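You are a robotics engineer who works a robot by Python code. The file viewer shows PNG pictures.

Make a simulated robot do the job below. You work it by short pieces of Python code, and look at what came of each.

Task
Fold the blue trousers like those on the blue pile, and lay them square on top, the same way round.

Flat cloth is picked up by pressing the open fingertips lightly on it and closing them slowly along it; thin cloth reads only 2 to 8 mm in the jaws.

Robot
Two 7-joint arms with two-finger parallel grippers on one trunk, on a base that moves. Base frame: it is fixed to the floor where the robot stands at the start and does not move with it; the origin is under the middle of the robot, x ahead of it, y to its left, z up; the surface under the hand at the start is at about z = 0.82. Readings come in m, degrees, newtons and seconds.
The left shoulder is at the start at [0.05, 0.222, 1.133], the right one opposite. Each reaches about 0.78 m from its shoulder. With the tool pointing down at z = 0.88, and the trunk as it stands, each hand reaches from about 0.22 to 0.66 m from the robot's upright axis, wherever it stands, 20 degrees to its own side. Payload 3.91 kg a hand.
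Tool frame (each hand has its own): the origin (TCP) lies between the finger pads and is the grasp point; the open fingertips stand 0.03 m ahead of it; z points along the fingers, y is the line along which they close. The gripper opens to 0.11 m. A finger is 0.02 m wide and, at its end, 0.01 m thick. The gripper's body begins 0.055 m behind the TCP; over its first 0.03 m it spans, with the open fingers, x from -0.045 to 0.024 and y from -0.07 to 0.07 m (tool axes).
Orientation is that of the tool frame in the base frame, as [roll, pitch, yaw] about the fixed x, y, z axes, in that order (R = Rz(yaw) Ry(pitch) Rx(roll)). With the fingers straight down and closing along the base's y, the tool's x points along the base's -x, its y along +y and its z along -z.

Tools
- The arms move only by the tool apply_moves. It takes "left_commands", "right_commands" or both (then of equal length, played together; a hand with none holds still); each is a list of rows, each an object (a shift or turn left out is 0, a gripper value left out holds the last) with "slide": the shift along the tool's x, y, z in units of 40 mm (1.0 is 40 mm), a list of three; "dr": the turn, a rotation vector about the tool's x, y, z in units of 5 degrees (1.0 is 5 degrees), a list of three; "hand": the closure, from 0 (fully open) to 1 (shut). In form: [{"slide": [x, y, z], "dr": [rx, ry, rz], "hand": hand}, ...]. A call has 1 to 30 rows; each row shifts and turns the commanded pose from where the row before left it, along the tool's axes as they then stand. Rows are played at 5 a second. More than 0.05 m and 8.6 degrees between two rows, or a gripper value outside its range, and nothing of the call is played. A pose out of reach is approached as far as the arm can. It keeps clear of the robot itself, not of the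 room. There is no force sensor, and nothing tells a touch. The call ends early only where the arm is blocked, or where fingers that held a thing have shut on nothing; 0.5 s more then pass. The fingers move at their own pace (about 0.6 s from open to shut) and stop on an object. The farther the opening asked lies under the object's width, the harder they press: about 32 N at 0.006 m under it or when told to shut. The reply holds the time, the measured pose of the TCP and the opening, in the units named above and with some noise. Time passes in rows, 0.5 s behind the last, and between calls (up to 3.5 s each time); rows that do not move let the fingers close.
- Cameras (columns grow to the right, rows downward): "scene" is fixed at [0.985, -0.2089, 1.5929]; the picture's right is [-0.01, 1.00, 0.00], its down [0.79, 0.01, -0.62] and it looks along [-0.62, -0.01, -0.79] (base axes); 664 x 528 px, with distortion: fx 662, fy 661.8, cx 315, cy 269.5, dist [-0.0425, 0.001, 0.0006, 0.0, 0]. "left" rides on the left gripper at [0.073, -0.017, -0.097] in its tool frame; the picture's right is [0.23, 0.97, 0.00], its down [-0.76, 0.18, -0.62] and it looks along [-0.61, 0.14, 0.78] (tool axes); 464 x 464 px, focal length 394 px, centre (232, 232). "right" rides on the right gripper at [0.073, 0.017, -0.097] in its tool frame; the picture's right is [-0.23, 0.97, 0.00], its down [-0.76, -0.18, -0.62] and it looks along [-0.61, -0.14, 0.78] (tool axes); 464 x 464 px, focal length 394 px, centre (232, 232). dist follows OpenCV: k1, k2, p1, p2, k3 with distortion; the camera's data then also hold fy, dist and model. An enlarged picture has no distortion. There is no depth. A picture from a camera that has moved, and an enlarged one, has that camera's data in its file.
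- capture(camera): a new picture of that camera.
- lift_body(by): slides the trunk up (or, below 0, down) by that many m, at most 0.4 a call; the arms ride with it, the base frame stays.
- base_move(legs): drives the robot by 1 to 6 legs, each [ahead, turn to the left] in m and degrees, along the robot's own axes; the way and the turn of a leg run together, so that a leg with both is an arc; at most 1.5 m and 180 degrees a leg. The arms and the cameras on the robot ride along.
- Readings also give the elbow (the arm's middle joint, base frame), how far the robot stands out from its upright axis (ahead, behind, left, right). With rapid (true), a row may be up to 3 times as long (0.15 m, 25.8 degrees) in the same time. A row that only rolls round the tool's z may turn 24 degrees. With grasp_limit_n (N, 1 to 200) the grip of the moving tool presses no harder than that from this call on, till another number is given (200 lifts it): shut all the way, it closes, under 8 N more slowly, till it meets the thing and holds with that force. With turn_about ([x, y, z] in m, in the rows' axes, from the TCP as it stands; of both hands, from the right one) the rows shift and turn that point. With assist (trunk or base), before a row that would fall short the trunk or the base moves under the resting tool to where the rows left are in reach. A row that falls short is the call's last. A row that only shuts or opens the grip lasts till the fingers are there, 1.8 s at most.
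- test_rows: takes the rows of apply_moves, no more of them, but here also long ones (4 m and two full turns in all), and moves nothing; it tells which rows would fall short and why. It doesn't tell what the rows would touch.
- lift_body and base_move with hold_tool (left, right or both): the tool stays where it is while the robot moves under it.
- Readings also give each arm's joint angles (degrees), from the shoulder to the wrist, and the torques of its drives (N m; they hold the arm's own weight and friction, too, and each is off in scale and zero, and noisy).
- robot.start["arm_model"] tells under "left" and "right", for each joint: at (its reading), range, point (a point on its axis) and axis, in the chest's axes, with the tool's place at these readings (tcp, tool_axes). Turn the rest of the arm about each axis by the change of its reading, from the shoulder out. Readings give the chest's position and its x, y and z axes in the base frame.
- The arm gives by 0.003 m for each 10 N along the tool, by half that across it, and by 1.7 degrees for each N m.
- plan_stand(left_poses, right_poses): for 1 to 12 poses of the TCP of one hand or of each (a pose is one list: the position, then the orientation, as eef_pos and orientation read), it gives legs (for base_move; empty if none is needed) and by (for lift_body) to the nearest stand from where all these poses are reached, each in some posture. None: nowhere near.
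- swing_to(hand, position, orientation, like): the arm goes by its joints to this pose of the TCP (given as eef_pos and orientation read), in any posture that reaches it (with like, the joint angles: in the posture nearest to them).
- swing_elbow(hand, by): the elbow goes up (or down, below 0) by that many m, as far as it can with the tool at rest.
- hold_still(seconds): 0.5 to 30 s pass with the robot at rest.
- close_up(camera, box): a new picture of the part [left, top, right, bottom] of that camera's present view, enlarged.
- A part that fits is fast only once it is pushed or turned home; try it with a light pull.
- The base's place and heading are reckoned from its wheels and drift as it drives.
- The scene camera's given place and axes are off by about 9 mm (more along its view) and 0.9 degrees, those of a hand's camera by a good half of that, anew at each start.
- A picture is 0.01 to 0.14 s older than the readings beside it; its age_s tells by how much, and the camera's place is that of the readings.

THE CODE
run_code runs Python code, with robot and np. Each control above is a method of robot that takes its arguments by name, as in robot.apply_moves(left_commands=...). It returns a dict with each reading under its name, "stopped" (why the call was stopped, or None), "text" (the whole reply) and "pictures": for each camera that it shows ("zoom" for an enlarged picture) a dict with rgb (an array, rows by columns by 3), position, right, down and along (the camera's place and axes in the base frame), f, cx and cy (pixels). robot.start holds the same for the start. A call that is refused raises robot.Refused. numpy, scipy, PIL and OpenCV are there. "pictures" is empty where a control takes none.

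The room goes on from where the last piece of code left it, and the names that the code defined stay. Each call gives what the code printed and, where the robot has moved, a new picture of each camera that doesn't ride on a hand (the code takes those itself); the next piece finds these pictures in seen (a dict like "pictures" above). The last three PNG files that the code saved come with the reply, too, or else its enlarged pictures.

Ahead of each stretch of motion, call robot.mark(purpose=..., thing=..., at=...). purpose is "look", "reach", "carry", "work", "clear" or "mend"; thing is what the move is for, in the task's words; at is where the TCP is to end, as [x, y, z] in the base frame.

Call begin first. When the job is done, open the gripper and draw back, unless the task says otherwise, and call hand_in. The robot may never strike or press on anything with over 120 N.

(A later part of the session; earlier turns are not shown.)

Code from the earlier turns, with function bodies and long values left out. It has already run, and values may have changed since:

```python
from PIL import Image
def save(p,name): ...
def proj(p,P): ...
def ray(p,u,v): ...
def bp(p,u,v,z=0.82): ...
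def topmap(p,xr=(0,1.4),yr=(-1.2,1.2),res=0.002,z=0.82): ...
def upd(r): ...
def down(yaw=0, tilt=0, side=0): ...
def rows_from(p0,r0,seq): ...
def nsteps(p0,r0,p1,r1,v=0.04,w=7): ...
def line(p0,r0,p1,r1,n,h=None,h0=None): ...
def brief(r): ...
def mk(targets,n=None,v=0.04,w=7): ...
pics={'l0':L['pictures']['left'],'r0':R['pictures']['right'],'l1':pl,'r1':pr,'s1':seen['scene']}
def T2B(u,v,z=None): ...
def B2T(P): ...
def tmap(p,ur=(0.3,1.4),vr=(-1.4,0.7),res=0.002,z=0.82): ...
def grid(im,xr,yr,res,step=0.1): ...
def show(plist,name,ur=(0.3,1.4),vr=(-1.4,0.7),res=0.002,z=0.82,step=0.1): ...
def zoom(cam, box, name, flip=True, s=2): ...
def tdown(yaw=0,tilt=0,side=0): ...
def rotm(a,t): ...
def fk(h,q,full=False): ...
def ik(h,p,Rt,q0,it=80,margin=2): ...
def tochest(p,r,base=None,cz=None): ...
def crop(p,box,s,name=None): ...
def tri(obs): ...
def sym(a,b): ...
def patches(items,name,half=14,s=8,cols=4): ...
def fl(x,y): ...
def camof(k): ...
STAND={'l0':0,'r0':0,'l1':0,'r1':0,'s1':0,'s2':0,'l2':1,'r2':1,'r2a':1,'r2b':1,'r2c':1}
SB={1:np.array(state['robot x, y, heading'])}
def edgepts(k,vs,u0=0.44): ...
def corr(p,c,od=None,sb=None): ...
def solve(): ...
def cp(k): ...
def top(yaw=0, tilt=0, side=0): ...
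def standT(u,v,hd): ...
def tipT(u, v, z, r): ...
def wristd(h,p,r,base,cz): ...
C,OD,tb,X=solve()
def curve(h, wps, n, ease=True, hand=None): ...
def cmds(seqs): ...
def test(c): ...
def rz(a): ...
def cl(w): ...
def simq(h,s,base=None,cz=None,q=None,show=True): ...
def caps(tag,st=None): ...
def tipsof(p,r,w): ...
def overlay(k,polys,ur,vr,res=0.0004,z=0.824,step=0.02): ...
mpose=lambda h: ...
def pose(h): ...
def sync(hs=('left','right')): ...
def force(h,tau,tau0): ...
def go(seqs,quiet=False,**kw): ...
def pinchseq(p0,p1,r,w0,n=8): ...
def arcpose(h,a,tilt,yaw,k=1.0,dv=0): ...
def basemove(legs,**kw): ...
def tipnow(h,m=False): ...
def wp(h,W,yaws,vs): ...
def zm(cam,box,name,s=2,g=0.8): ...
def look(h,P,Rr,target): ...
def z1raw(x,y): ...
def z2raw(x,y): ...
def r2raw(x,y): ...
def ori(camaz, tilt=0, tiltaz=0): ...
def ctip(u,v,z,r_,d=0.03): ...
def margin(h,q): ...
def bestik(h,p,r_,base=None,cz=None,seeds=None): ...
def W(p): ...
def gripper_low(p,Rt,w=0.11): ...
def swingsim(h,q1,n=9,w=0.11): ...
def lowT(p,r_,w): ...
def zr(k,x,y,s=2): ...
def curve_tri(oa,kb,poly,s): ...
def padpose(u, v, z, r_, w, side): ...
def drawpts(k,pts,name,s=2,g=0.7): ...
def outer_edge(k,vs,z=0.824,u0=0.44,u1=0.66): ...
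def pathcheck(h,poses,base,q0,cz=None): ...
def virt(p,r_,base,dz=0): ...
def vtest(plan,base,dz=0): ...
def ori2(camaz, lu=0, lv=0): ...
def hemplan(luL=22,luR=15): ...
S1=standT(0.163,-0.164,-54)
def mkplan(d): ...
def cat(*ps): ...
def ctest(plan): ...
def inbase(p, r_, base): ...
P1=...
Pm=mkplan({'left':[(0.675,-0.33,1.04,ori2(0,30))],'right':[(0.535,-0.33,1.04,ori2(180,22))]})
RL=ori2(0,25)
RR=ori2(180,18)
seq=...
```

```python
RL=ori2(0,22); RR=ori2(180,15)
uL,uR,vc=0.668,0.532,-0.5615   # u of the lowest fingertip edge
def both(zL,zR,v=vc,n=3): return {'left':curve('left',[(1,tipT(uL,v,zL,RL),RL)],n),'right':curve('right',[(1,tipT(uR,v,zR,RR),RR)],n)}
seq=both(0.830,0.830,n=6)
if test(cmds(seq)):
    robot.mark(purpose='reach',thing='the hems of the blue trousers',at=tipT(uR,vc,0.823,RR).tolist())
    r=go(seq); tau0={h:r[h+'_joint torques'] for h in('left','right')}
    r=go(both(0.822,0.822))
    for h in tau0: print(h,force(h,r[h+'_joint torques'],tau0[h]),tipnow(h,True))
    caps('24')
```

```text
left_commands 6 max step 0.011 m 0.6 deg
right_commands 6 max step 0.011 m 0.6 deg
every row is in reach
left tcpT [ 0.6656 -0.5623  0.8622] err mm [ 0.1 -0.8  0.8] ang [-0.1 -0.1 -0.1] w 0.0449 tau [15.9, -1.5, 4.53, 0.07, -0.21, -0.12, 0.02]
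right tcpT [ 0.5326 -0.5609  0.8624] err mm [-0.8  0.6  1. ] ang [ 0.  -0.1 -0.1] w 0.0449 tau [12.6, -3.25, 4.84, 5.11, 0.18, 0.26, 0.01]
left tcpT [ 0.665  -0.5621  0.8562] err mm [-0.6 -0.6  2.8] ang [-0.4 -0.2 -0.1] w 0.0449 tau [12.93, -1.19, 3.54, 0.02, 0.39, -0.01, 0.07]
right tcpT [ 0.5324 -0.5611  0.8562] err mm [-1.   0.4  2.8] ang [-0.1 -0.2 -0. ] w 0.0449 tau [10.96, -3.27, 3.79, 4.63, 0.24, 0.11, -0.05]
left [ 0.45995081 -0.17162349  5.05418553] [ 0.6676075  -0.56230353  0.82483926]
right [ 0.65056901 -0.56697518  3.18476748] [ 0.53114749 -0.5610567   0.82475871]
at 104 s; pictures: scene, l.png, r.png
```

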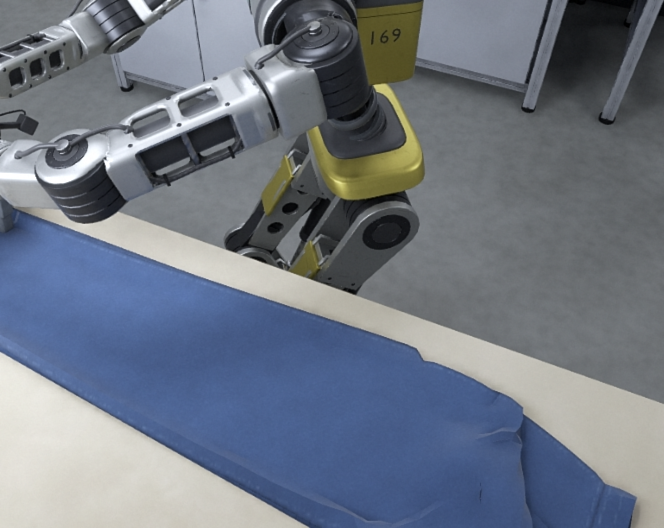

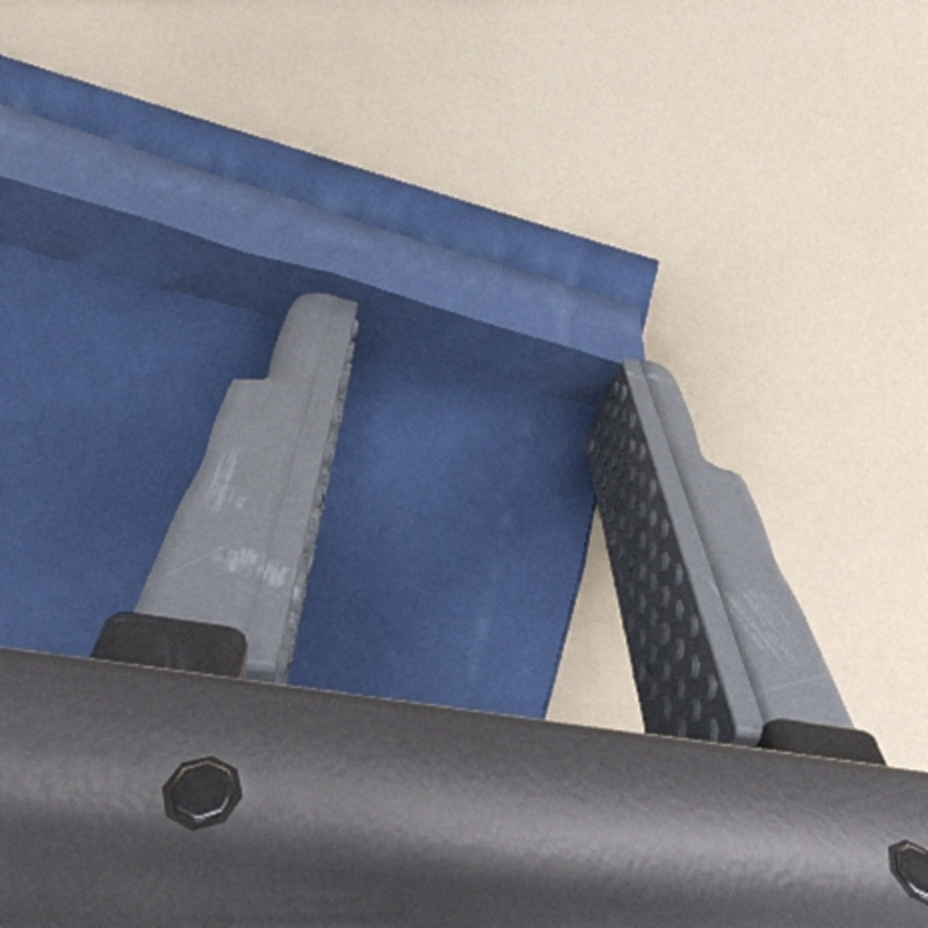

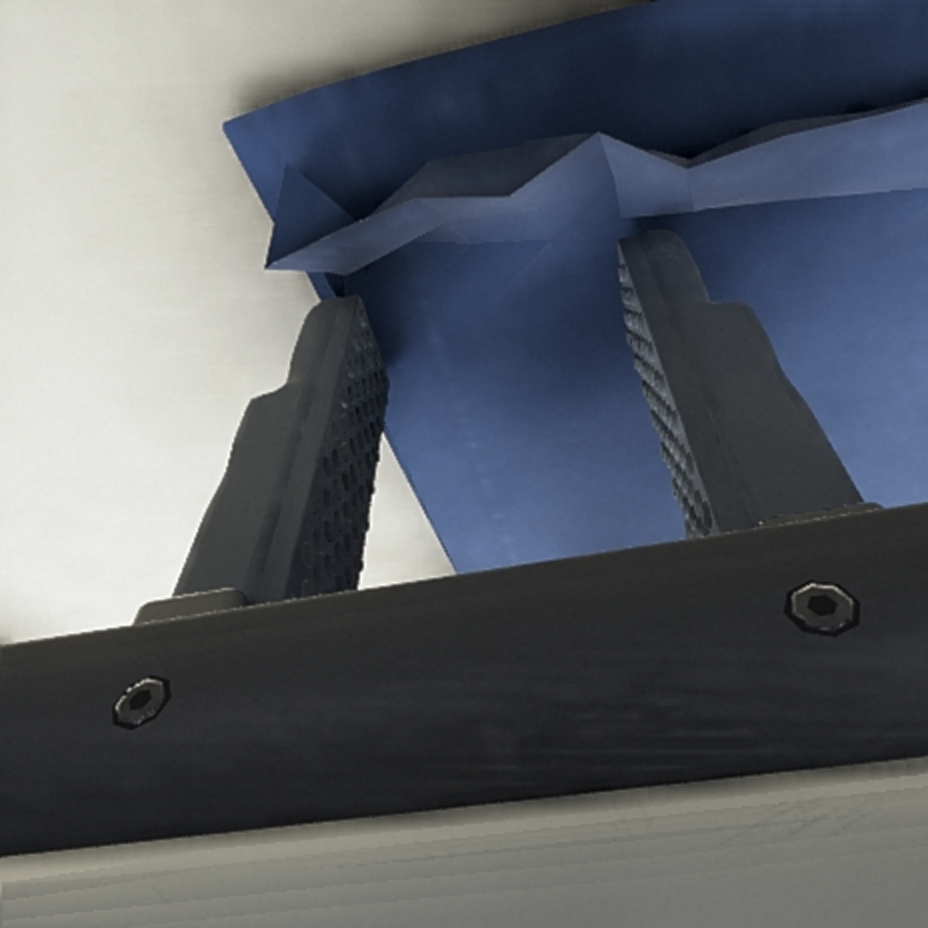

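```python
robot.mark(purpose='work',thing='the hems of the blue trousers',at=tipT(uR,-0.03,0.84,RR).tolist())
seq={'left':pinchseq(tipT(uL,vc,0.822,RL),tipT(uL,vc+0.02,0.822,RL),RL,0.045,n=7),'right':pinchseq(tipT(uR,vc,0.822,RR),tipT(uR,vc+0.02,0.822,RR),RR,0.045,n=7)}
r=go(seq)
seq={'left':curve('left',[(1,tipT(uL+0.002,-0.525,0.885,RL),RL)],5),'right':curve('right',[(1,tipT(uR,-0.525,0.885,RR),RR)],5)}
if min(r['left_width'],r['right_width'])>0.002:
    r=go(seq)
caps('25')
```

```text
left tcpT [ 0.6644 -0.543   0.8564] err mm [-1.2 -1.5  3. ] ang [-0.2 -0.   0. ] w 0.0052 tau [12.63, -0.34, 3.49, -0.94, -0.08, -0.35, -0.01]
right tcpT [ 0.5333 -0.5402  0.8572] err mm [-0.2  1.3  3.8] ang [-0.4 -0.3 -0.2] w 0.0039 tau [9.38, -2.89, 2.97, 4.06, 0.41, -0.61, 0.0]
left tcpT [ 0.6673 -0.525   0.9168] err mm [-0.3 -0.   0.4] ang [-0.   0.1  0.1] w 0.0044 tau [14.75, -0.67, 5.28, -0.98, -0.53, -0.11, -0.02]
right tcpT [ 0.5333 -0.5236  0.9178] err mm [-0.1  1.4  1.4] ang [-0.2 -0.  -0.3] w 0.0038 tau [11.97, -2.99, 5.47, 4.45, 0.13, -0.07, -0.07]
at 108 s; pictures: scene, l.png, r.png
```

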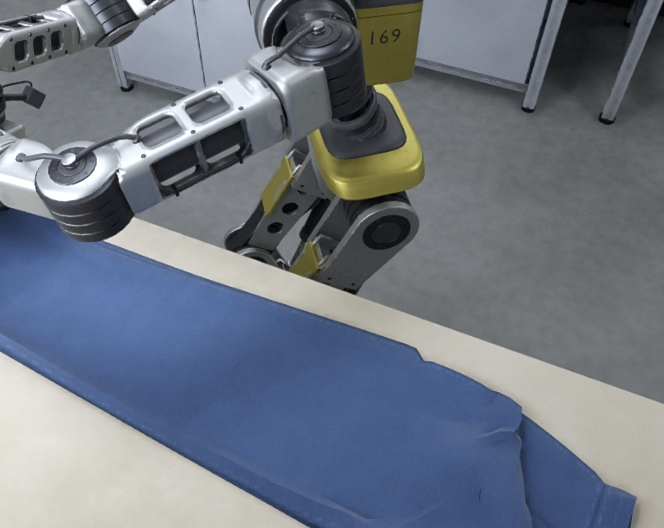

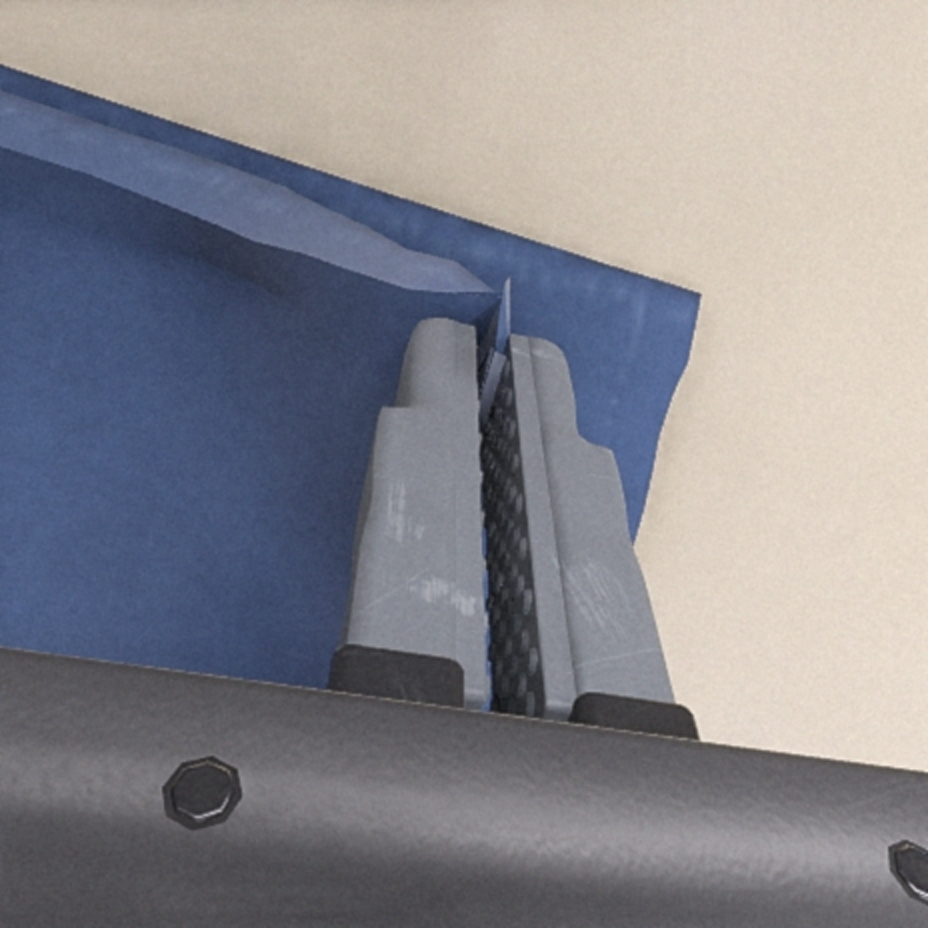

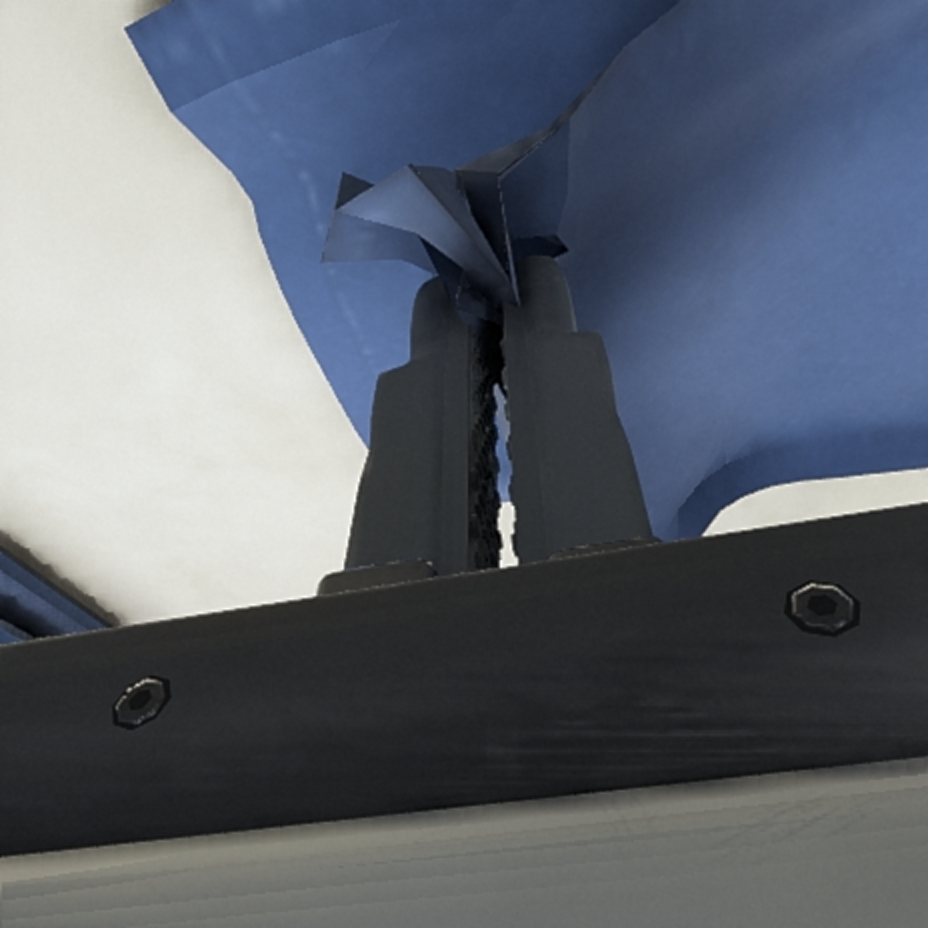

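```python
Image.fromarray(np.hstack([overlay('l25',[],(0.48,0.74),(-0.66,-0.46),res=0.0004,z=0.823),overlay('r25',[],(0.48,0.74),(-0.66,-0.46),res=0.0004,z=0.823)])).save('m.png')
def edgepose(u,v,z,r_,w,side):
    # TCP so that the lowest corner of the pad lying toward 'side' is at (u,v,z)
    y=r_.apply([0,1,0]); s=np.sign(y@T2B(*side))
    e=min([r_.apply([sx*0.0095,s*w/2,0.03]) for sx in(-1,1)],key=lambda a:a[2]) if abs(r_.apply([1,0,0])[2])>0.02 else r_.apply([0,s*w/2,0.03])
    return T2B(u,v,z)-e
robot.mark(purpose='mend',thing='the hems of the blue trousers',at=tipT(uR,-0.555,0.823,RR).tolist())
seq={}
for h,u,rr in(('left',uL,RL),('right',uR,RR)):
    seq[h]=curve(h,[(1,edgepose(u,-0.531,0.829,rr,0.004,(0,1,0)),rr)],4)+[(edgepose(u,-0.531,0.830,rr,w,(0,1,0)),rr,cl(w)) for w in(0.016,0.032,0.046,0.046)]
r=go(seq); caps('26')
```

```text
left tcpT [ 0.6653 -0.554   0.8618] err mm [-0.2  0.   0.4] ang [0.2 0.  0.1] w 0.0463 tau [15.62, -0.75, 4.82, 0.47, -0.28, -0.04, 0.08]
right tcpT [ 0.5329 -0.5531  0.8628] err mm [-0.6  0.9  1.4] ang [-0.  -0.3 -0.2] w 0.0455 tau [11.92, -2.72, 4.74, 5.56, 0.03, 0.27, 0.03]
at 110 s; pictures: scene, m.png, l.png, r.png
```

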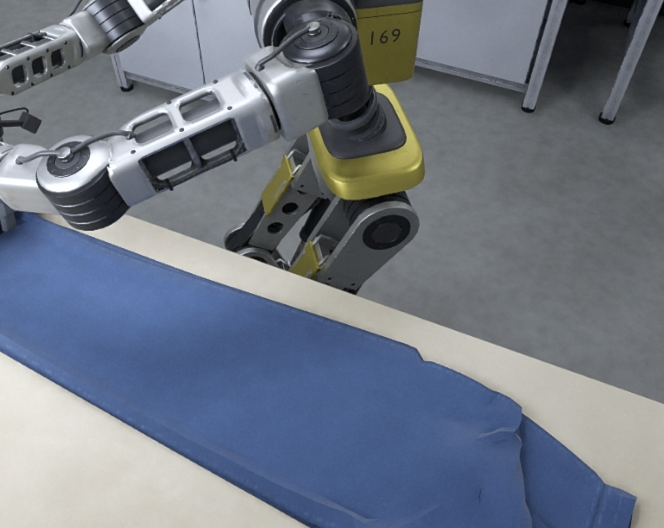

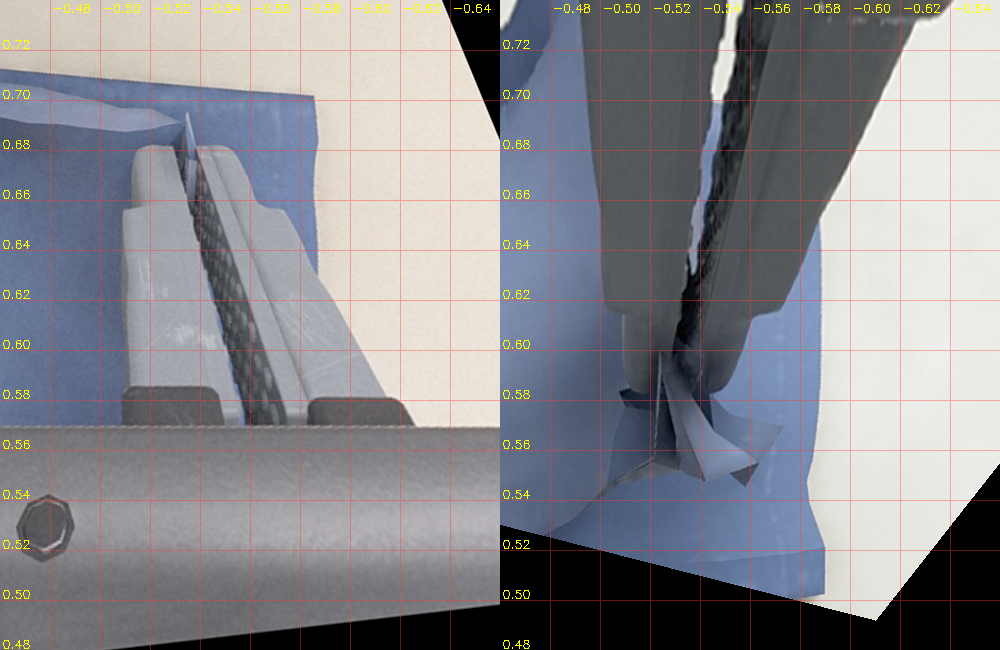

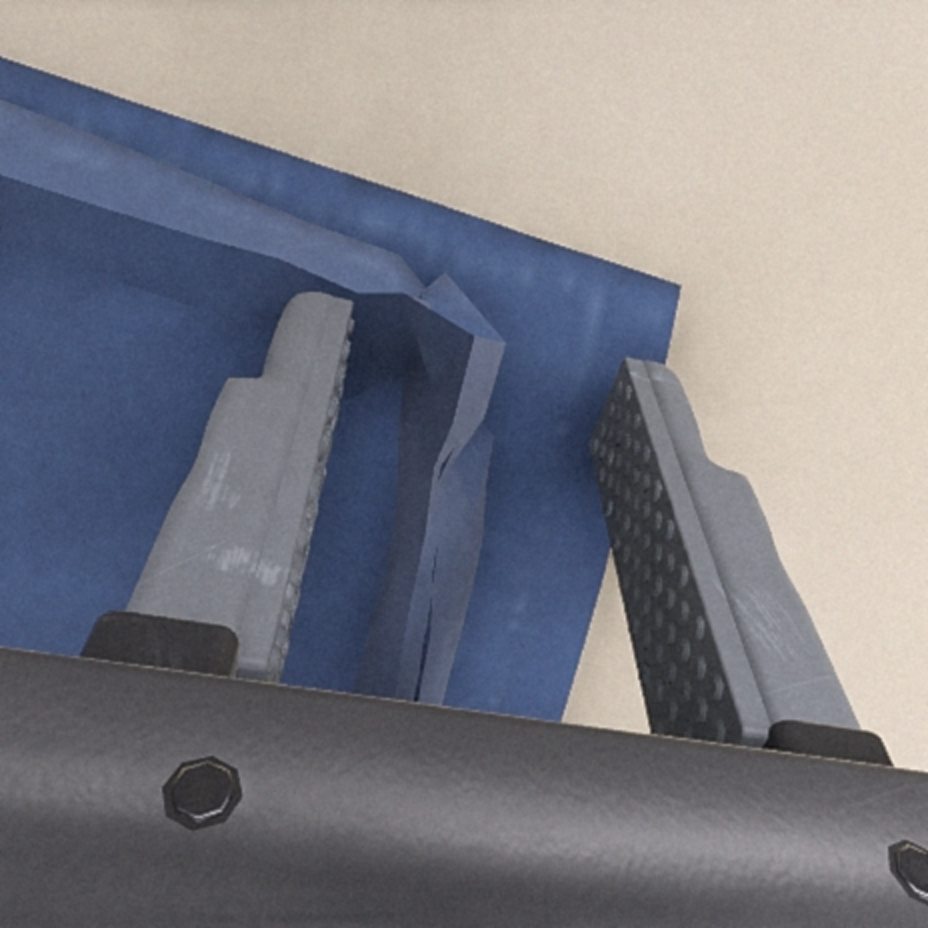

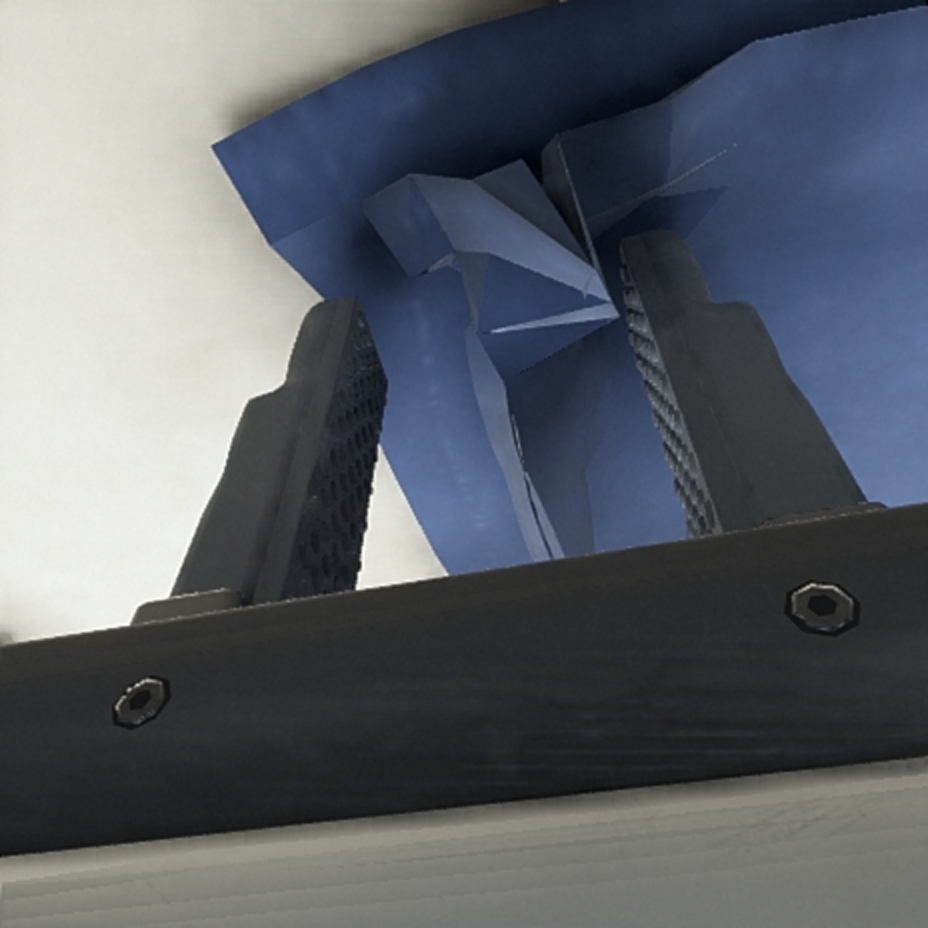

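```python
def stag(u,az,lu,vin,w0,zo=0.8198,dz=0.0025):
    out=[]
    for w in list(np.linspace(w0,0.014,8)):
        lv=min(7,np.degrees(np.arcsin(dz/w))); rr=ori2(az,lu,lv)
        out.append((edgepose(u,vin-w,zo,rr,w,(0,-1,0)),rr,cl(w)))
    rr=ori2(az,lu,7); out=[out[0]]*2+out+[(edgepose(u,vin-0.006,zo+0.001,rr,0.006,(0,-1,0)),rr,1.0)]*3
    return out
seq={'left':stag(uL,0,22,-0.531,0.046),'right':stag(uR+0.003,180,15,-0.531,0.046)}
if test(cmds(seq)):
    r=go({h:s[:3] for h,s in seq.items()}); r=go({h:s[3:] for h,s in seq.items()})
    if min(r['left_width'],r['right_width'])>0.002:
        r=go({'left':curve('left',[(1,tipT(uL+0.002,-0.518,0.885,RL),RL)],5),'right':curve('right',[(1,tipT(uR+0.003,-0.518,0.885,RR),RR)],5)})
    caps('27')
```

```text
left_commands 13 max step 0.009 m 3.1 deg
right_commands 13 max step 0.010 m 3.1 deg
every row is in reach
left tcpT [ 0.6655 -0.5563  0.8553] err mm [-0.1 -0.6  2.9] ang [-0.5  0.2  0.1] w 0.0464 tau [13.37, -1.03, 3.68, 0.4, 0.13, -0.2, 0.08]
right tcpT [ 0.5359 -0.5545  0.8554] err mm [-0.6  1.2  3. ] ang [-0.2 -0.4 -0.2] w 0.0455 tau [10.42, -3.2, 3.56, 4.8, 0.29, 0.33, 0.06]
left tcpT [ 0.6647 -0.5388  0.8553] err mm [-0.9 -1.   3. ] ang [-0.5 -0.1 -0. ] w 0.0083 tau [12.56, -0.75, 3.39, -0.36, 0.16, -0.41, 0.01]
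right tcpT [ 0.5364 -0.5372  0.8553] err mm [-0.1  0.6  2.9] ang [-0.4 -0.1 -0.1] w 0.0078 tau [11.29, -4.11, 3.57, 4.28, 0.45, 0.24, -0.06]
left tcpT [ 0.6674 -0.5176  0.9172] err mm [-0.2  0.4  0.8] ang [-0.   0.  -0.1] w 0.0082 tau [14.45, -1.57, 5.46, -0.28, -0.25, -0.15, 0.03]
right tcpT [ 0.5361 -0.5172  0.9174] err mm [-0.3  0.8  1. ] ang [-0.2 -0.1 -0. ] w 0.0077 tau [12.38, -3.69, 5.63, 4.45, 0.19, 0.19, -0.1]
at 114 s; pictures: scene, l.png, r.png
```

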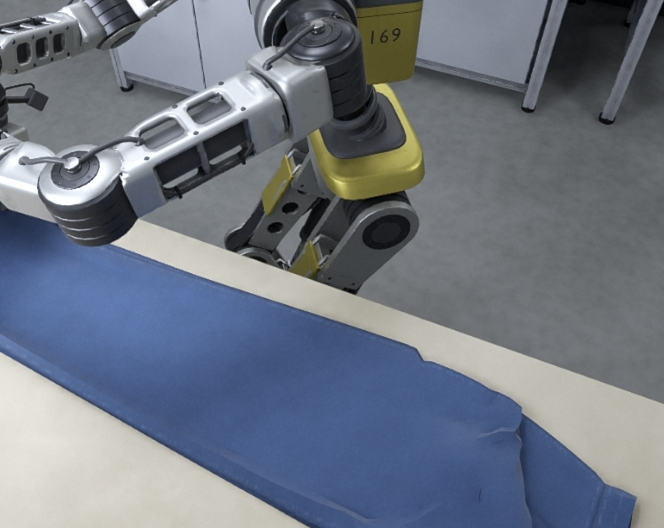

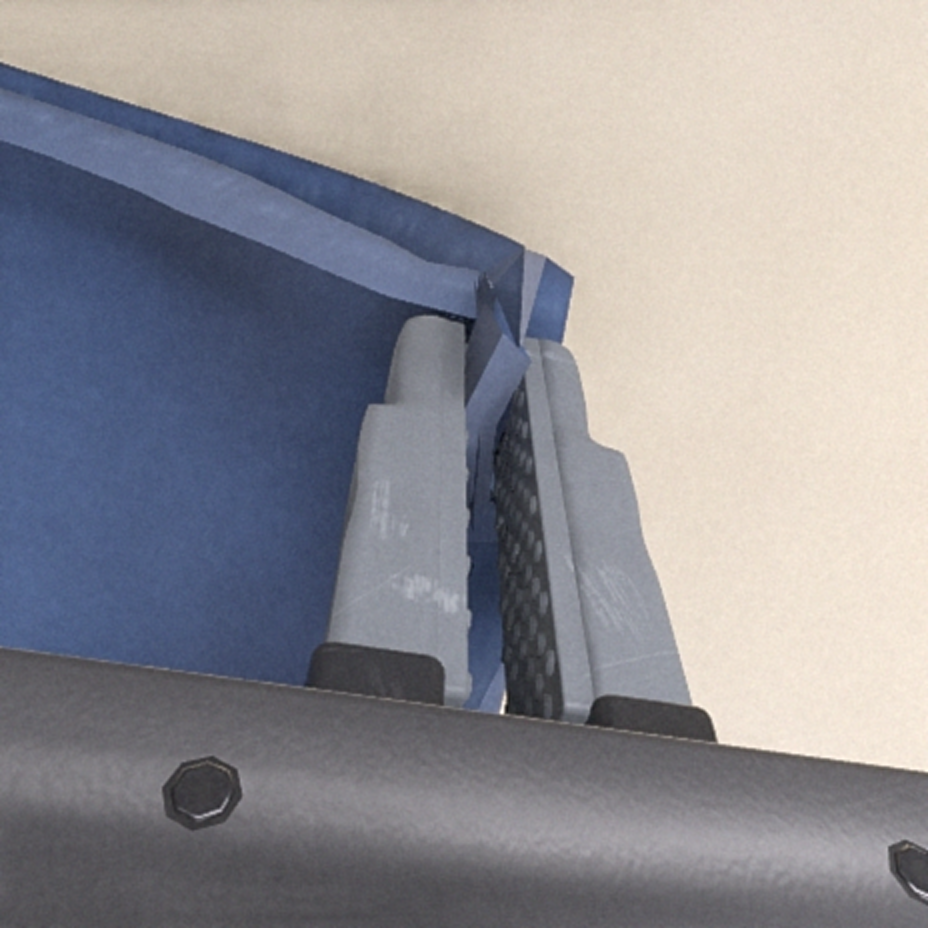

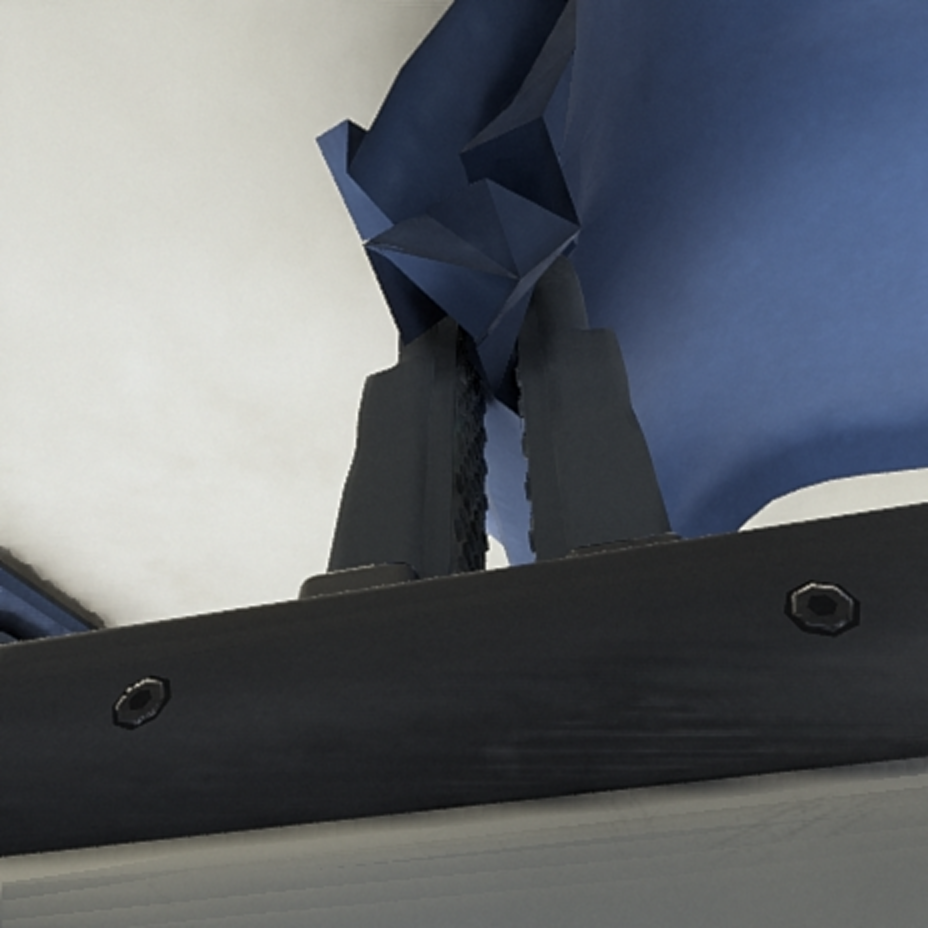

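```python
def hp(h,v,z,lu,lv=0,du=0):
    rr=ori2(0 if h=='left' else 180,lu,lv); return ctip((0.679 if h=='left' else 0.544)+du,v,z,rr),rr
print(B2T(pose('left')[0]+pose('left')[1].apply([0,0,0.03])),B2T(pose('right')[0]+pose('right')[1].apply([0,0,0.03])))
seq={'left':curve('left',[(0.45,*hp('left',-0.45,0.975,26)),(1,*hp('left',-0.325,1.025,28))],9),'right':curve('right',[(0.45,*hp('right',-0.45,0.975,18)),(1,*hp('right',-0.325,1.025,21))],9)}
if test(cmds(seq)):
    robot.mark(purpose='work',thing='the hems of the blue trousers',at=hp('right',-0.08,0.845,18)[0].tolist())
    r=go(seq)
    r=basemove([[0,51]],hold_tool='both'); print([np.round(B2T(pose(h)[0]+pose(h)[1].apply([0,0,0.03])),3) for h in('left','right')]); caps('28')
```

```text
[ 0.67880825 -0.518       0.88855876] [ 0.5441763  -0.518       0.88745878]
left_commands 9 max step 0.032 m 1.2 deg
right_commands 9 max step 0.032 m 0.9 deg
every row is in reach
left tcpT [ 0.6643 -0.3245  1.0517] err mm [-0.6  0.5  0.2] ang [-0.1  0.   0.1] w 0.0082 tau [9.43, -3.28, 5.7, -1.96, -0.41, -0.17, 0.09]
right tcpT [ 0.5328 -0.324   1.0542] err mm [-0.4  1.   1.2] ang [-0.2  0.1  0.2] w 0.0077 tau [9.29, 0.84, 8.0, 0.28, -0.23, 0.35, -0.1]
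t 124.9 stopped None
left [0.4897, -0.5531, 1.0515] [179.9, -28.0, -22.2] 0.0082 q [101.0, -13.5, -86.8, 61.6, 71.8, -89.4, -102.9]
right [0.3681, -0.5022, 1.0535] [179.8, 21.0, 158.0] 0.0077 q [82.6, 41.5, -59.3, 129.3, 80.2, -110.2, 77.8]
base [0.0806, -0.2141, -24.8] out [0.54, 0.29, 0.29, 0.48] chest [0.0854, -0.2174, 1.1329] trunk [-0.375, 0.108]
standT [ 0.15784823 -0.16558716] -1.8000000000000007
[array([ 0.681, -0.318,  1.025]), array([ 0.546, -0.318,  1.025])]
at 125 s; pictures: scene, l.png, r.png
```

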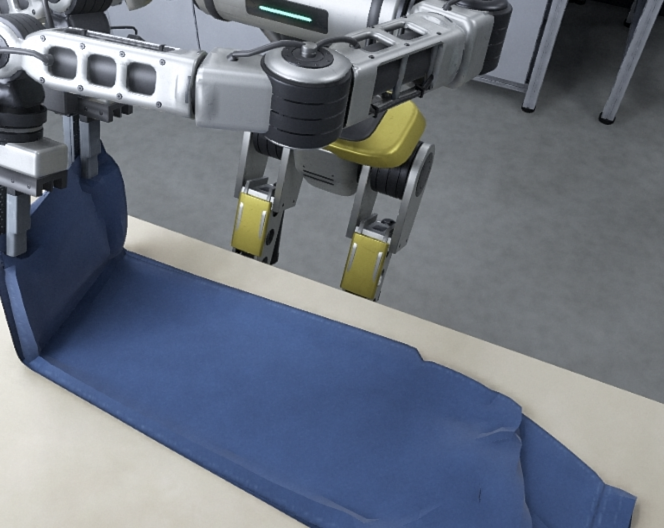

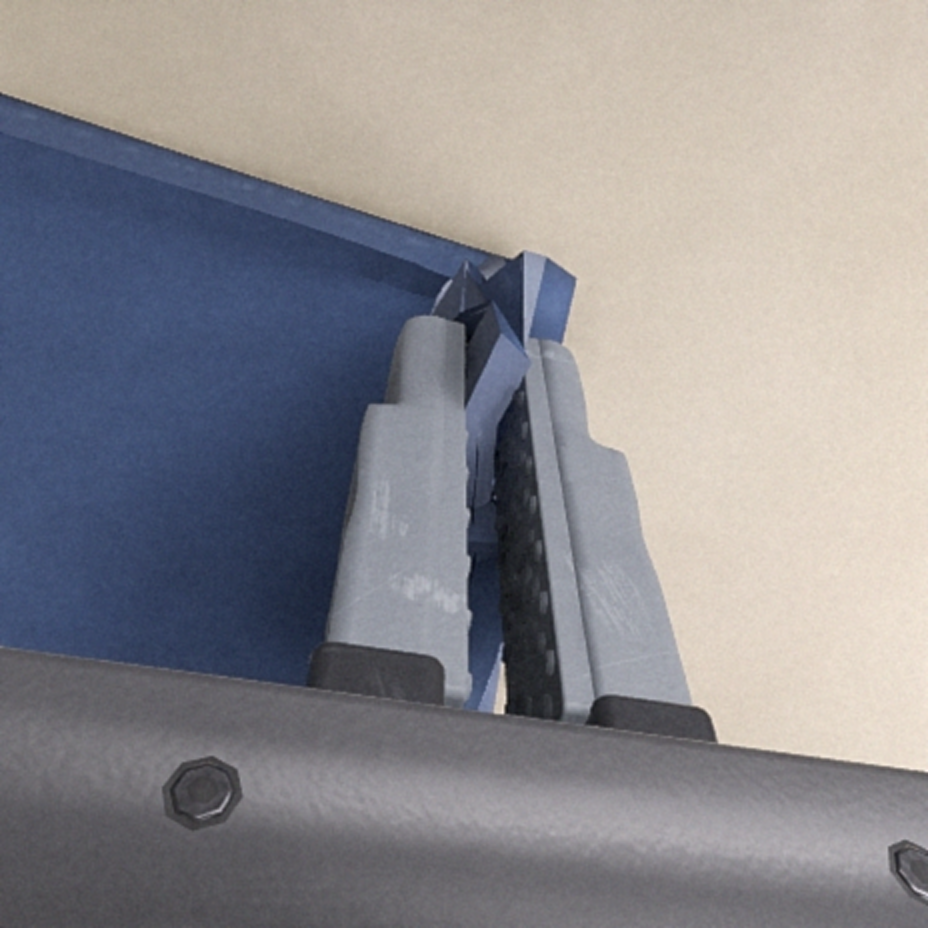

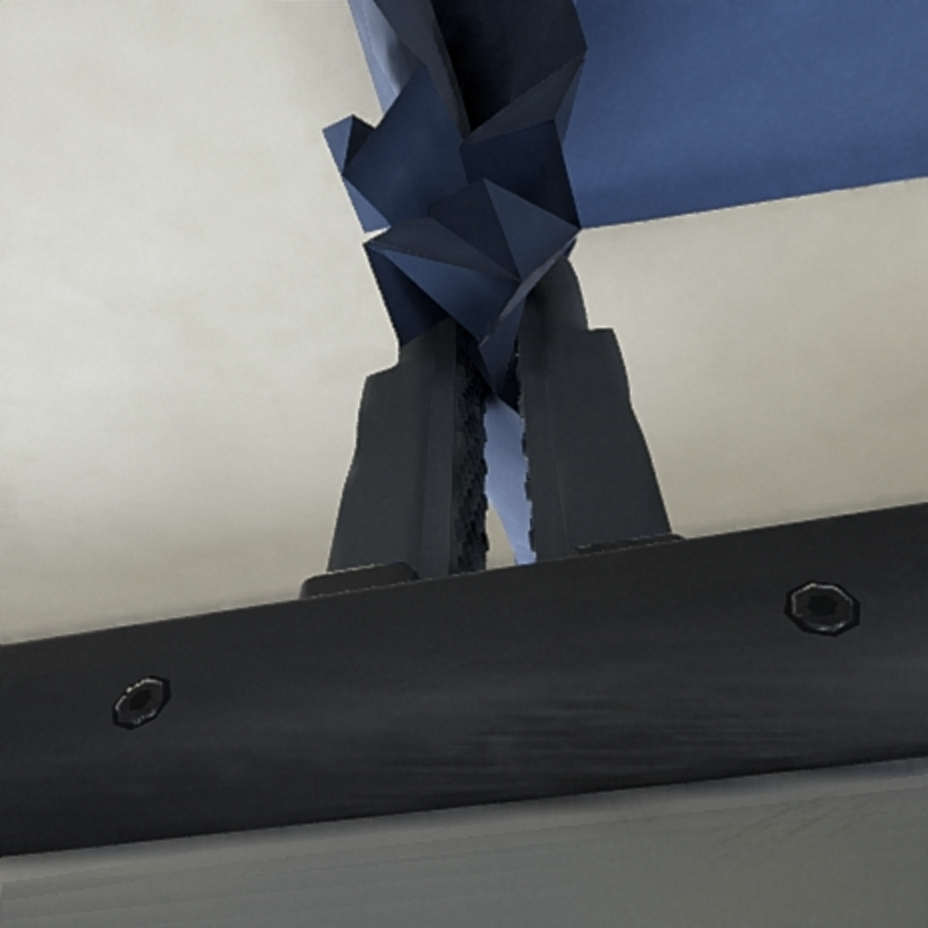

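```python
pics['s28']=seen['scene']; STAND['s28']=0
print('left cam inner edge',[np.round(B2T(bp(*zr('l28',x,y),0.824)),3) for x,y in[(0,94),(250,172),(450,238)]])
print('right cam inner edge',[np.round(B2T(bp(*zr('r28',x,y),0.824)),3) for x,y in[(600,226),(920,178)]])
print('scene inner',outer_edge('s28',[-0.25,-0.2,-0.15,-0.1],u0=0.79,u1=0.6),'outer',outer_edge('s28',[-0.25,-0.2,-0.1,0],u0=0.445))
print('tip in scene',proj(cp('s28'),pose('left')[0]+pose('left')[1].apply([0.0095,0,0.03]))[0])
WH=[(0.3,-0.245,1.0),(0.6,-0.16,0.935),(0.85,-0.105,0.88),(1,-0.088,0.852)]
seq={'left':curve('left',[(t,*hp('left',v,z,28-8*t,-22*t,-0.003)) for t,v,z in WH],12),'right':curve('right',[(t,*hp('right',v,z,21-4*t,-18*t,-0.004)) for t,v,z in WH],12)}
if test(cmds(seq)):
    r=go(seq); brief(r); caps('29')
```

```text
left cam inner edge [array([ 0.739, -0.141,  0.824]), array([ 0.733, -0.236,  0.824]), array([ 0.726, -0.32 ,  0.824])]
right cam inner edge [array([ 0.725, -0.276,  0.824]), array([ 0.736, -0.122,  0.824])]
scene inner [(-0.25, 0.733), (-0.2, 0.737), (-0.15, 0.741), (-0.1, 0.745)] outer [(-0.25, 0.502), (-0.2, 0.501), (-0.1, 0.496), (0.0, 0.491)]
tip in scene [  3.00992694 252.10478037]
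left_commands 12 max step 0.040 m 2.4 deg
right_commands 12 max step 0.040 m 1.9 deg
every row is in reach
left tcpT [ 0.6656 -0.0774  0.8781] err mm [-0.1  0.1 -0. ] ang [ 0.3 -0.3  0.1] w 0.0079 tau [12.1, -0.43, 6.69, 0.33, -0.05, 0.34, 0.08]
right tcpT [ 0.5318 -0.0797  0.8791] err mm [ 0.6 -0.6 -0.2] ang [-0.2  0.2  0.1] w 0.0075 tau [9.75, 0.03, 7.4, -0.28, -0.16, -0.18, 0.01]
t 128.1 stopped None
left [0.5825, -0.3313, 0.8781] [157.1, -18.7, -15.3] 0.0079 q [74.6, 42.6, -87.0, 103.1, 67.3, -57.6, -110.4]
right [0.4584, -0.2812, 0.8791] [-161.0, 16.0, 162.6] 0.0075 q [88.5, -15.0, -104.0, 83.8, 75.3, -96.2, 95.3]
base [0.0806, -0.2141, -24.8] out [0.55, 0.29, 0.47, 0.29] chest [0.0854, -0.2175, 1.1325] trunk [-0.375, 0.108]
at 128 s; pictures: scene, l.png, r.png
```

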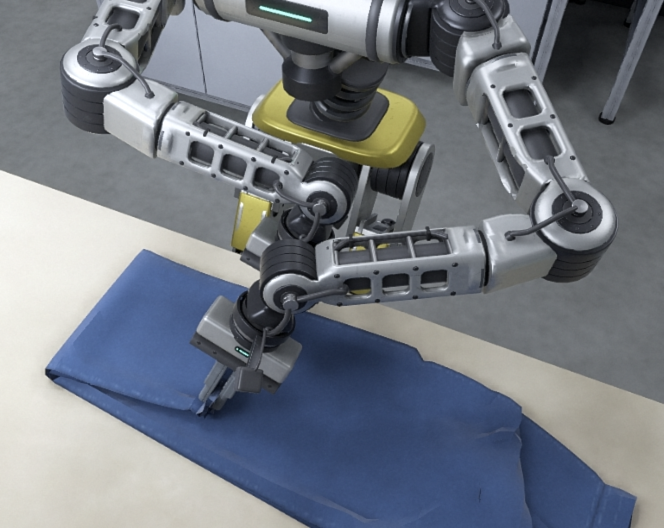

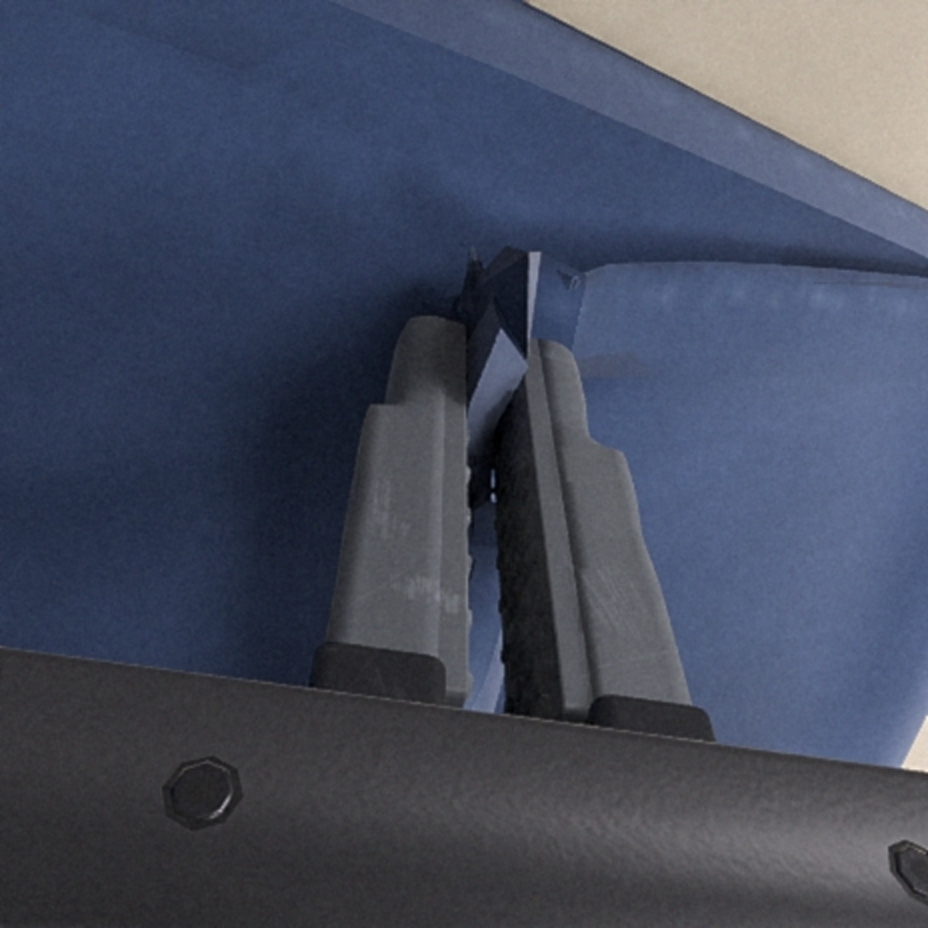

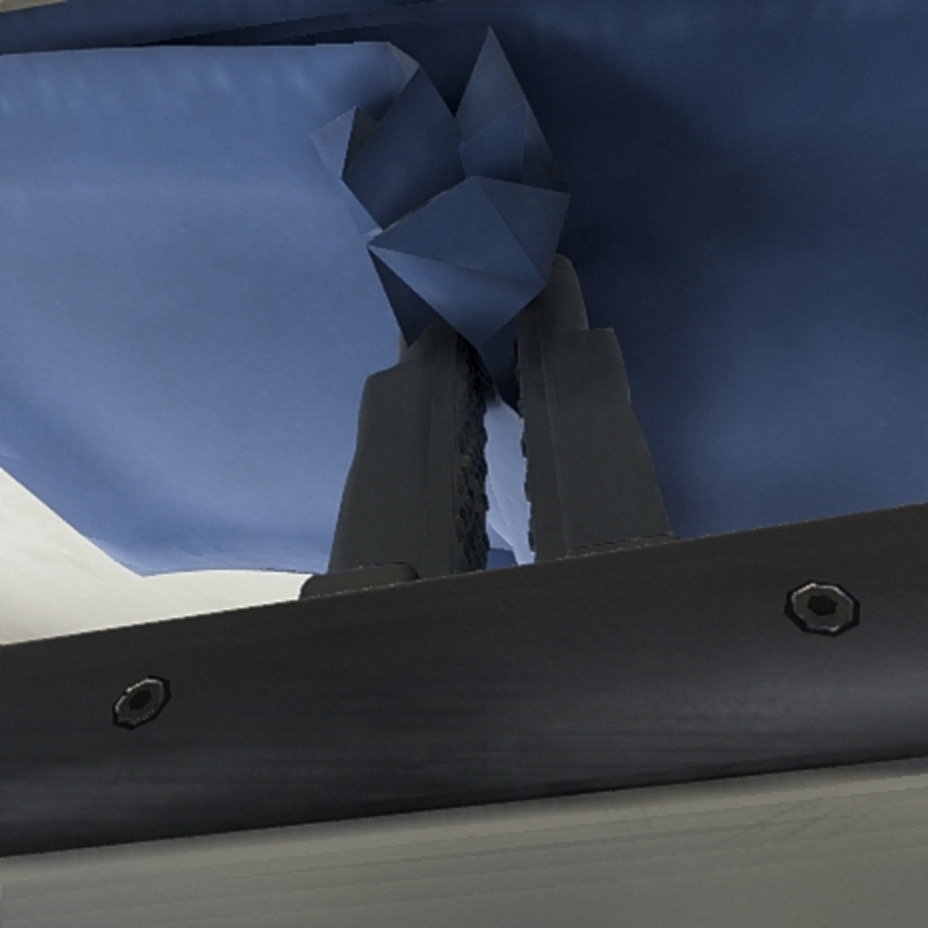

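```python
pics['s29']=seen['scene']; STAND['s29']=0
show([cp('s29')],'m2.png',ur=(0.4,0.9),vr=(-0.45,0.48),res=0.0008,z=0.83,step=0.05)
zm('scene',[20,220,300,440],'z1.png',1.6)
print([np.round(B2T(bp(cp('s29'),x,y,0.83)),3) for x,y in[(144,250),(95,311),(46,371)]])
print('hand cams',np.round(B2T(bp(*zr('r29',143,575),0.83)),3),np.round(B2T(bp(*zr('r29',0,468),0.83)),3),np.round(B2T(bp(*zr('l29',905,765),0.83)),3))
```

```text
[array([ 0.494, -0.309,  0.83 ]), array([ 0.617, -0.309,  0.83 ]), array([ 0.722, -0.311,  0.83 ])]
hand cams [ 0.776 -0.339  0.83 ] [ 0.67  -0.343  0.83 ] [ 0.533 -0.333  0.83 ]
at 128 s; pictures: m2.png, z1.png
```

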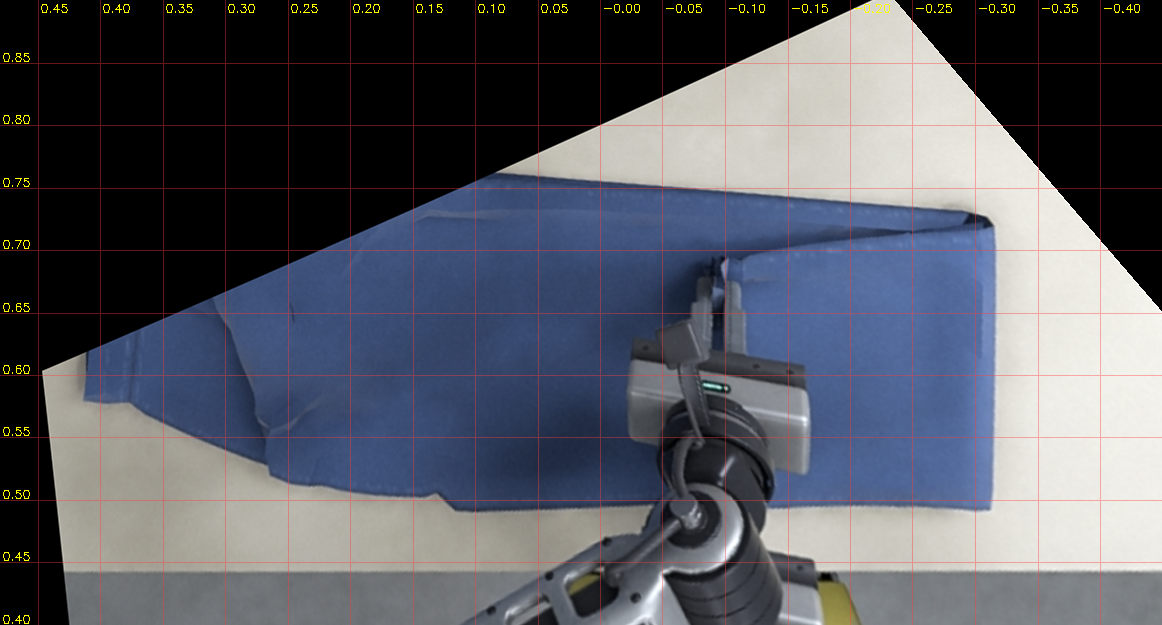

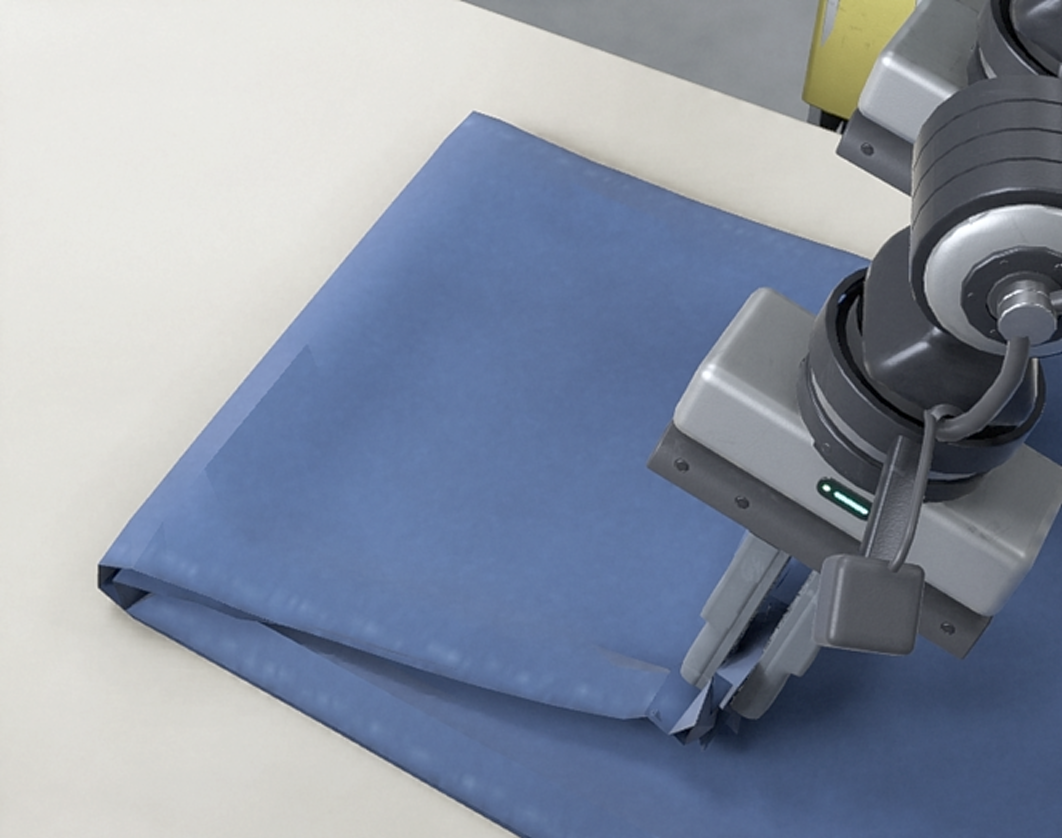

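```python
def sw(h,v,z,w,lv):
    rr=ori2(0 if h=='left' else 180,20 if h=='left' else 17,lv)
    return (edgepose(0.667 if h=='left' else 0.531,v,z,rr,w,(0,-1,0)),rr,cl(w) if w>0.01 else None)
steps=[(-0.084,0.846,0.008,-18),(-0.080,0.842,0.008,-15),(-0.080,0.841,0.022,-9),(-0.076,0.840,0.032,-3),(-0.064,0.840,0.036,2),(-0.052,0.840,0.036,4)]
seq={h:[sw(h,*s_) for s_ in steps] for h in('left','right')}
if test(cmds(seq)):
    r=go(seq); caps('30'); zm('scene',[20,220,300,440],'z1.png',1.6)
```

```text
left_commands 6 max step 0.011 m 6.0 deg
right_commands 6 max step 0.011 m 6.0 deg
every row is in reach
left tcpT [ 0.6658 -0.0353  0.8723] err mm [ 0.2  0.9 -0.3] ang [-0.   0.1  0. ] w 0.0359 tau [13.05, -1.42, 5.85, -0.71, -0.12, -0.08, 0.0]
right tcpT [ 0.5315 -0.0367  0.873 ] err mm [ 0.2 -0.5  0.4] ang [-0.  -0.1 -0.1] w 0.0364 tau [9.91, -0.92, 7.84, 0.24, -0.25, 0.06, -0.05]
at 131 s; pictures: scene, l.png, r.png, z1.png
```

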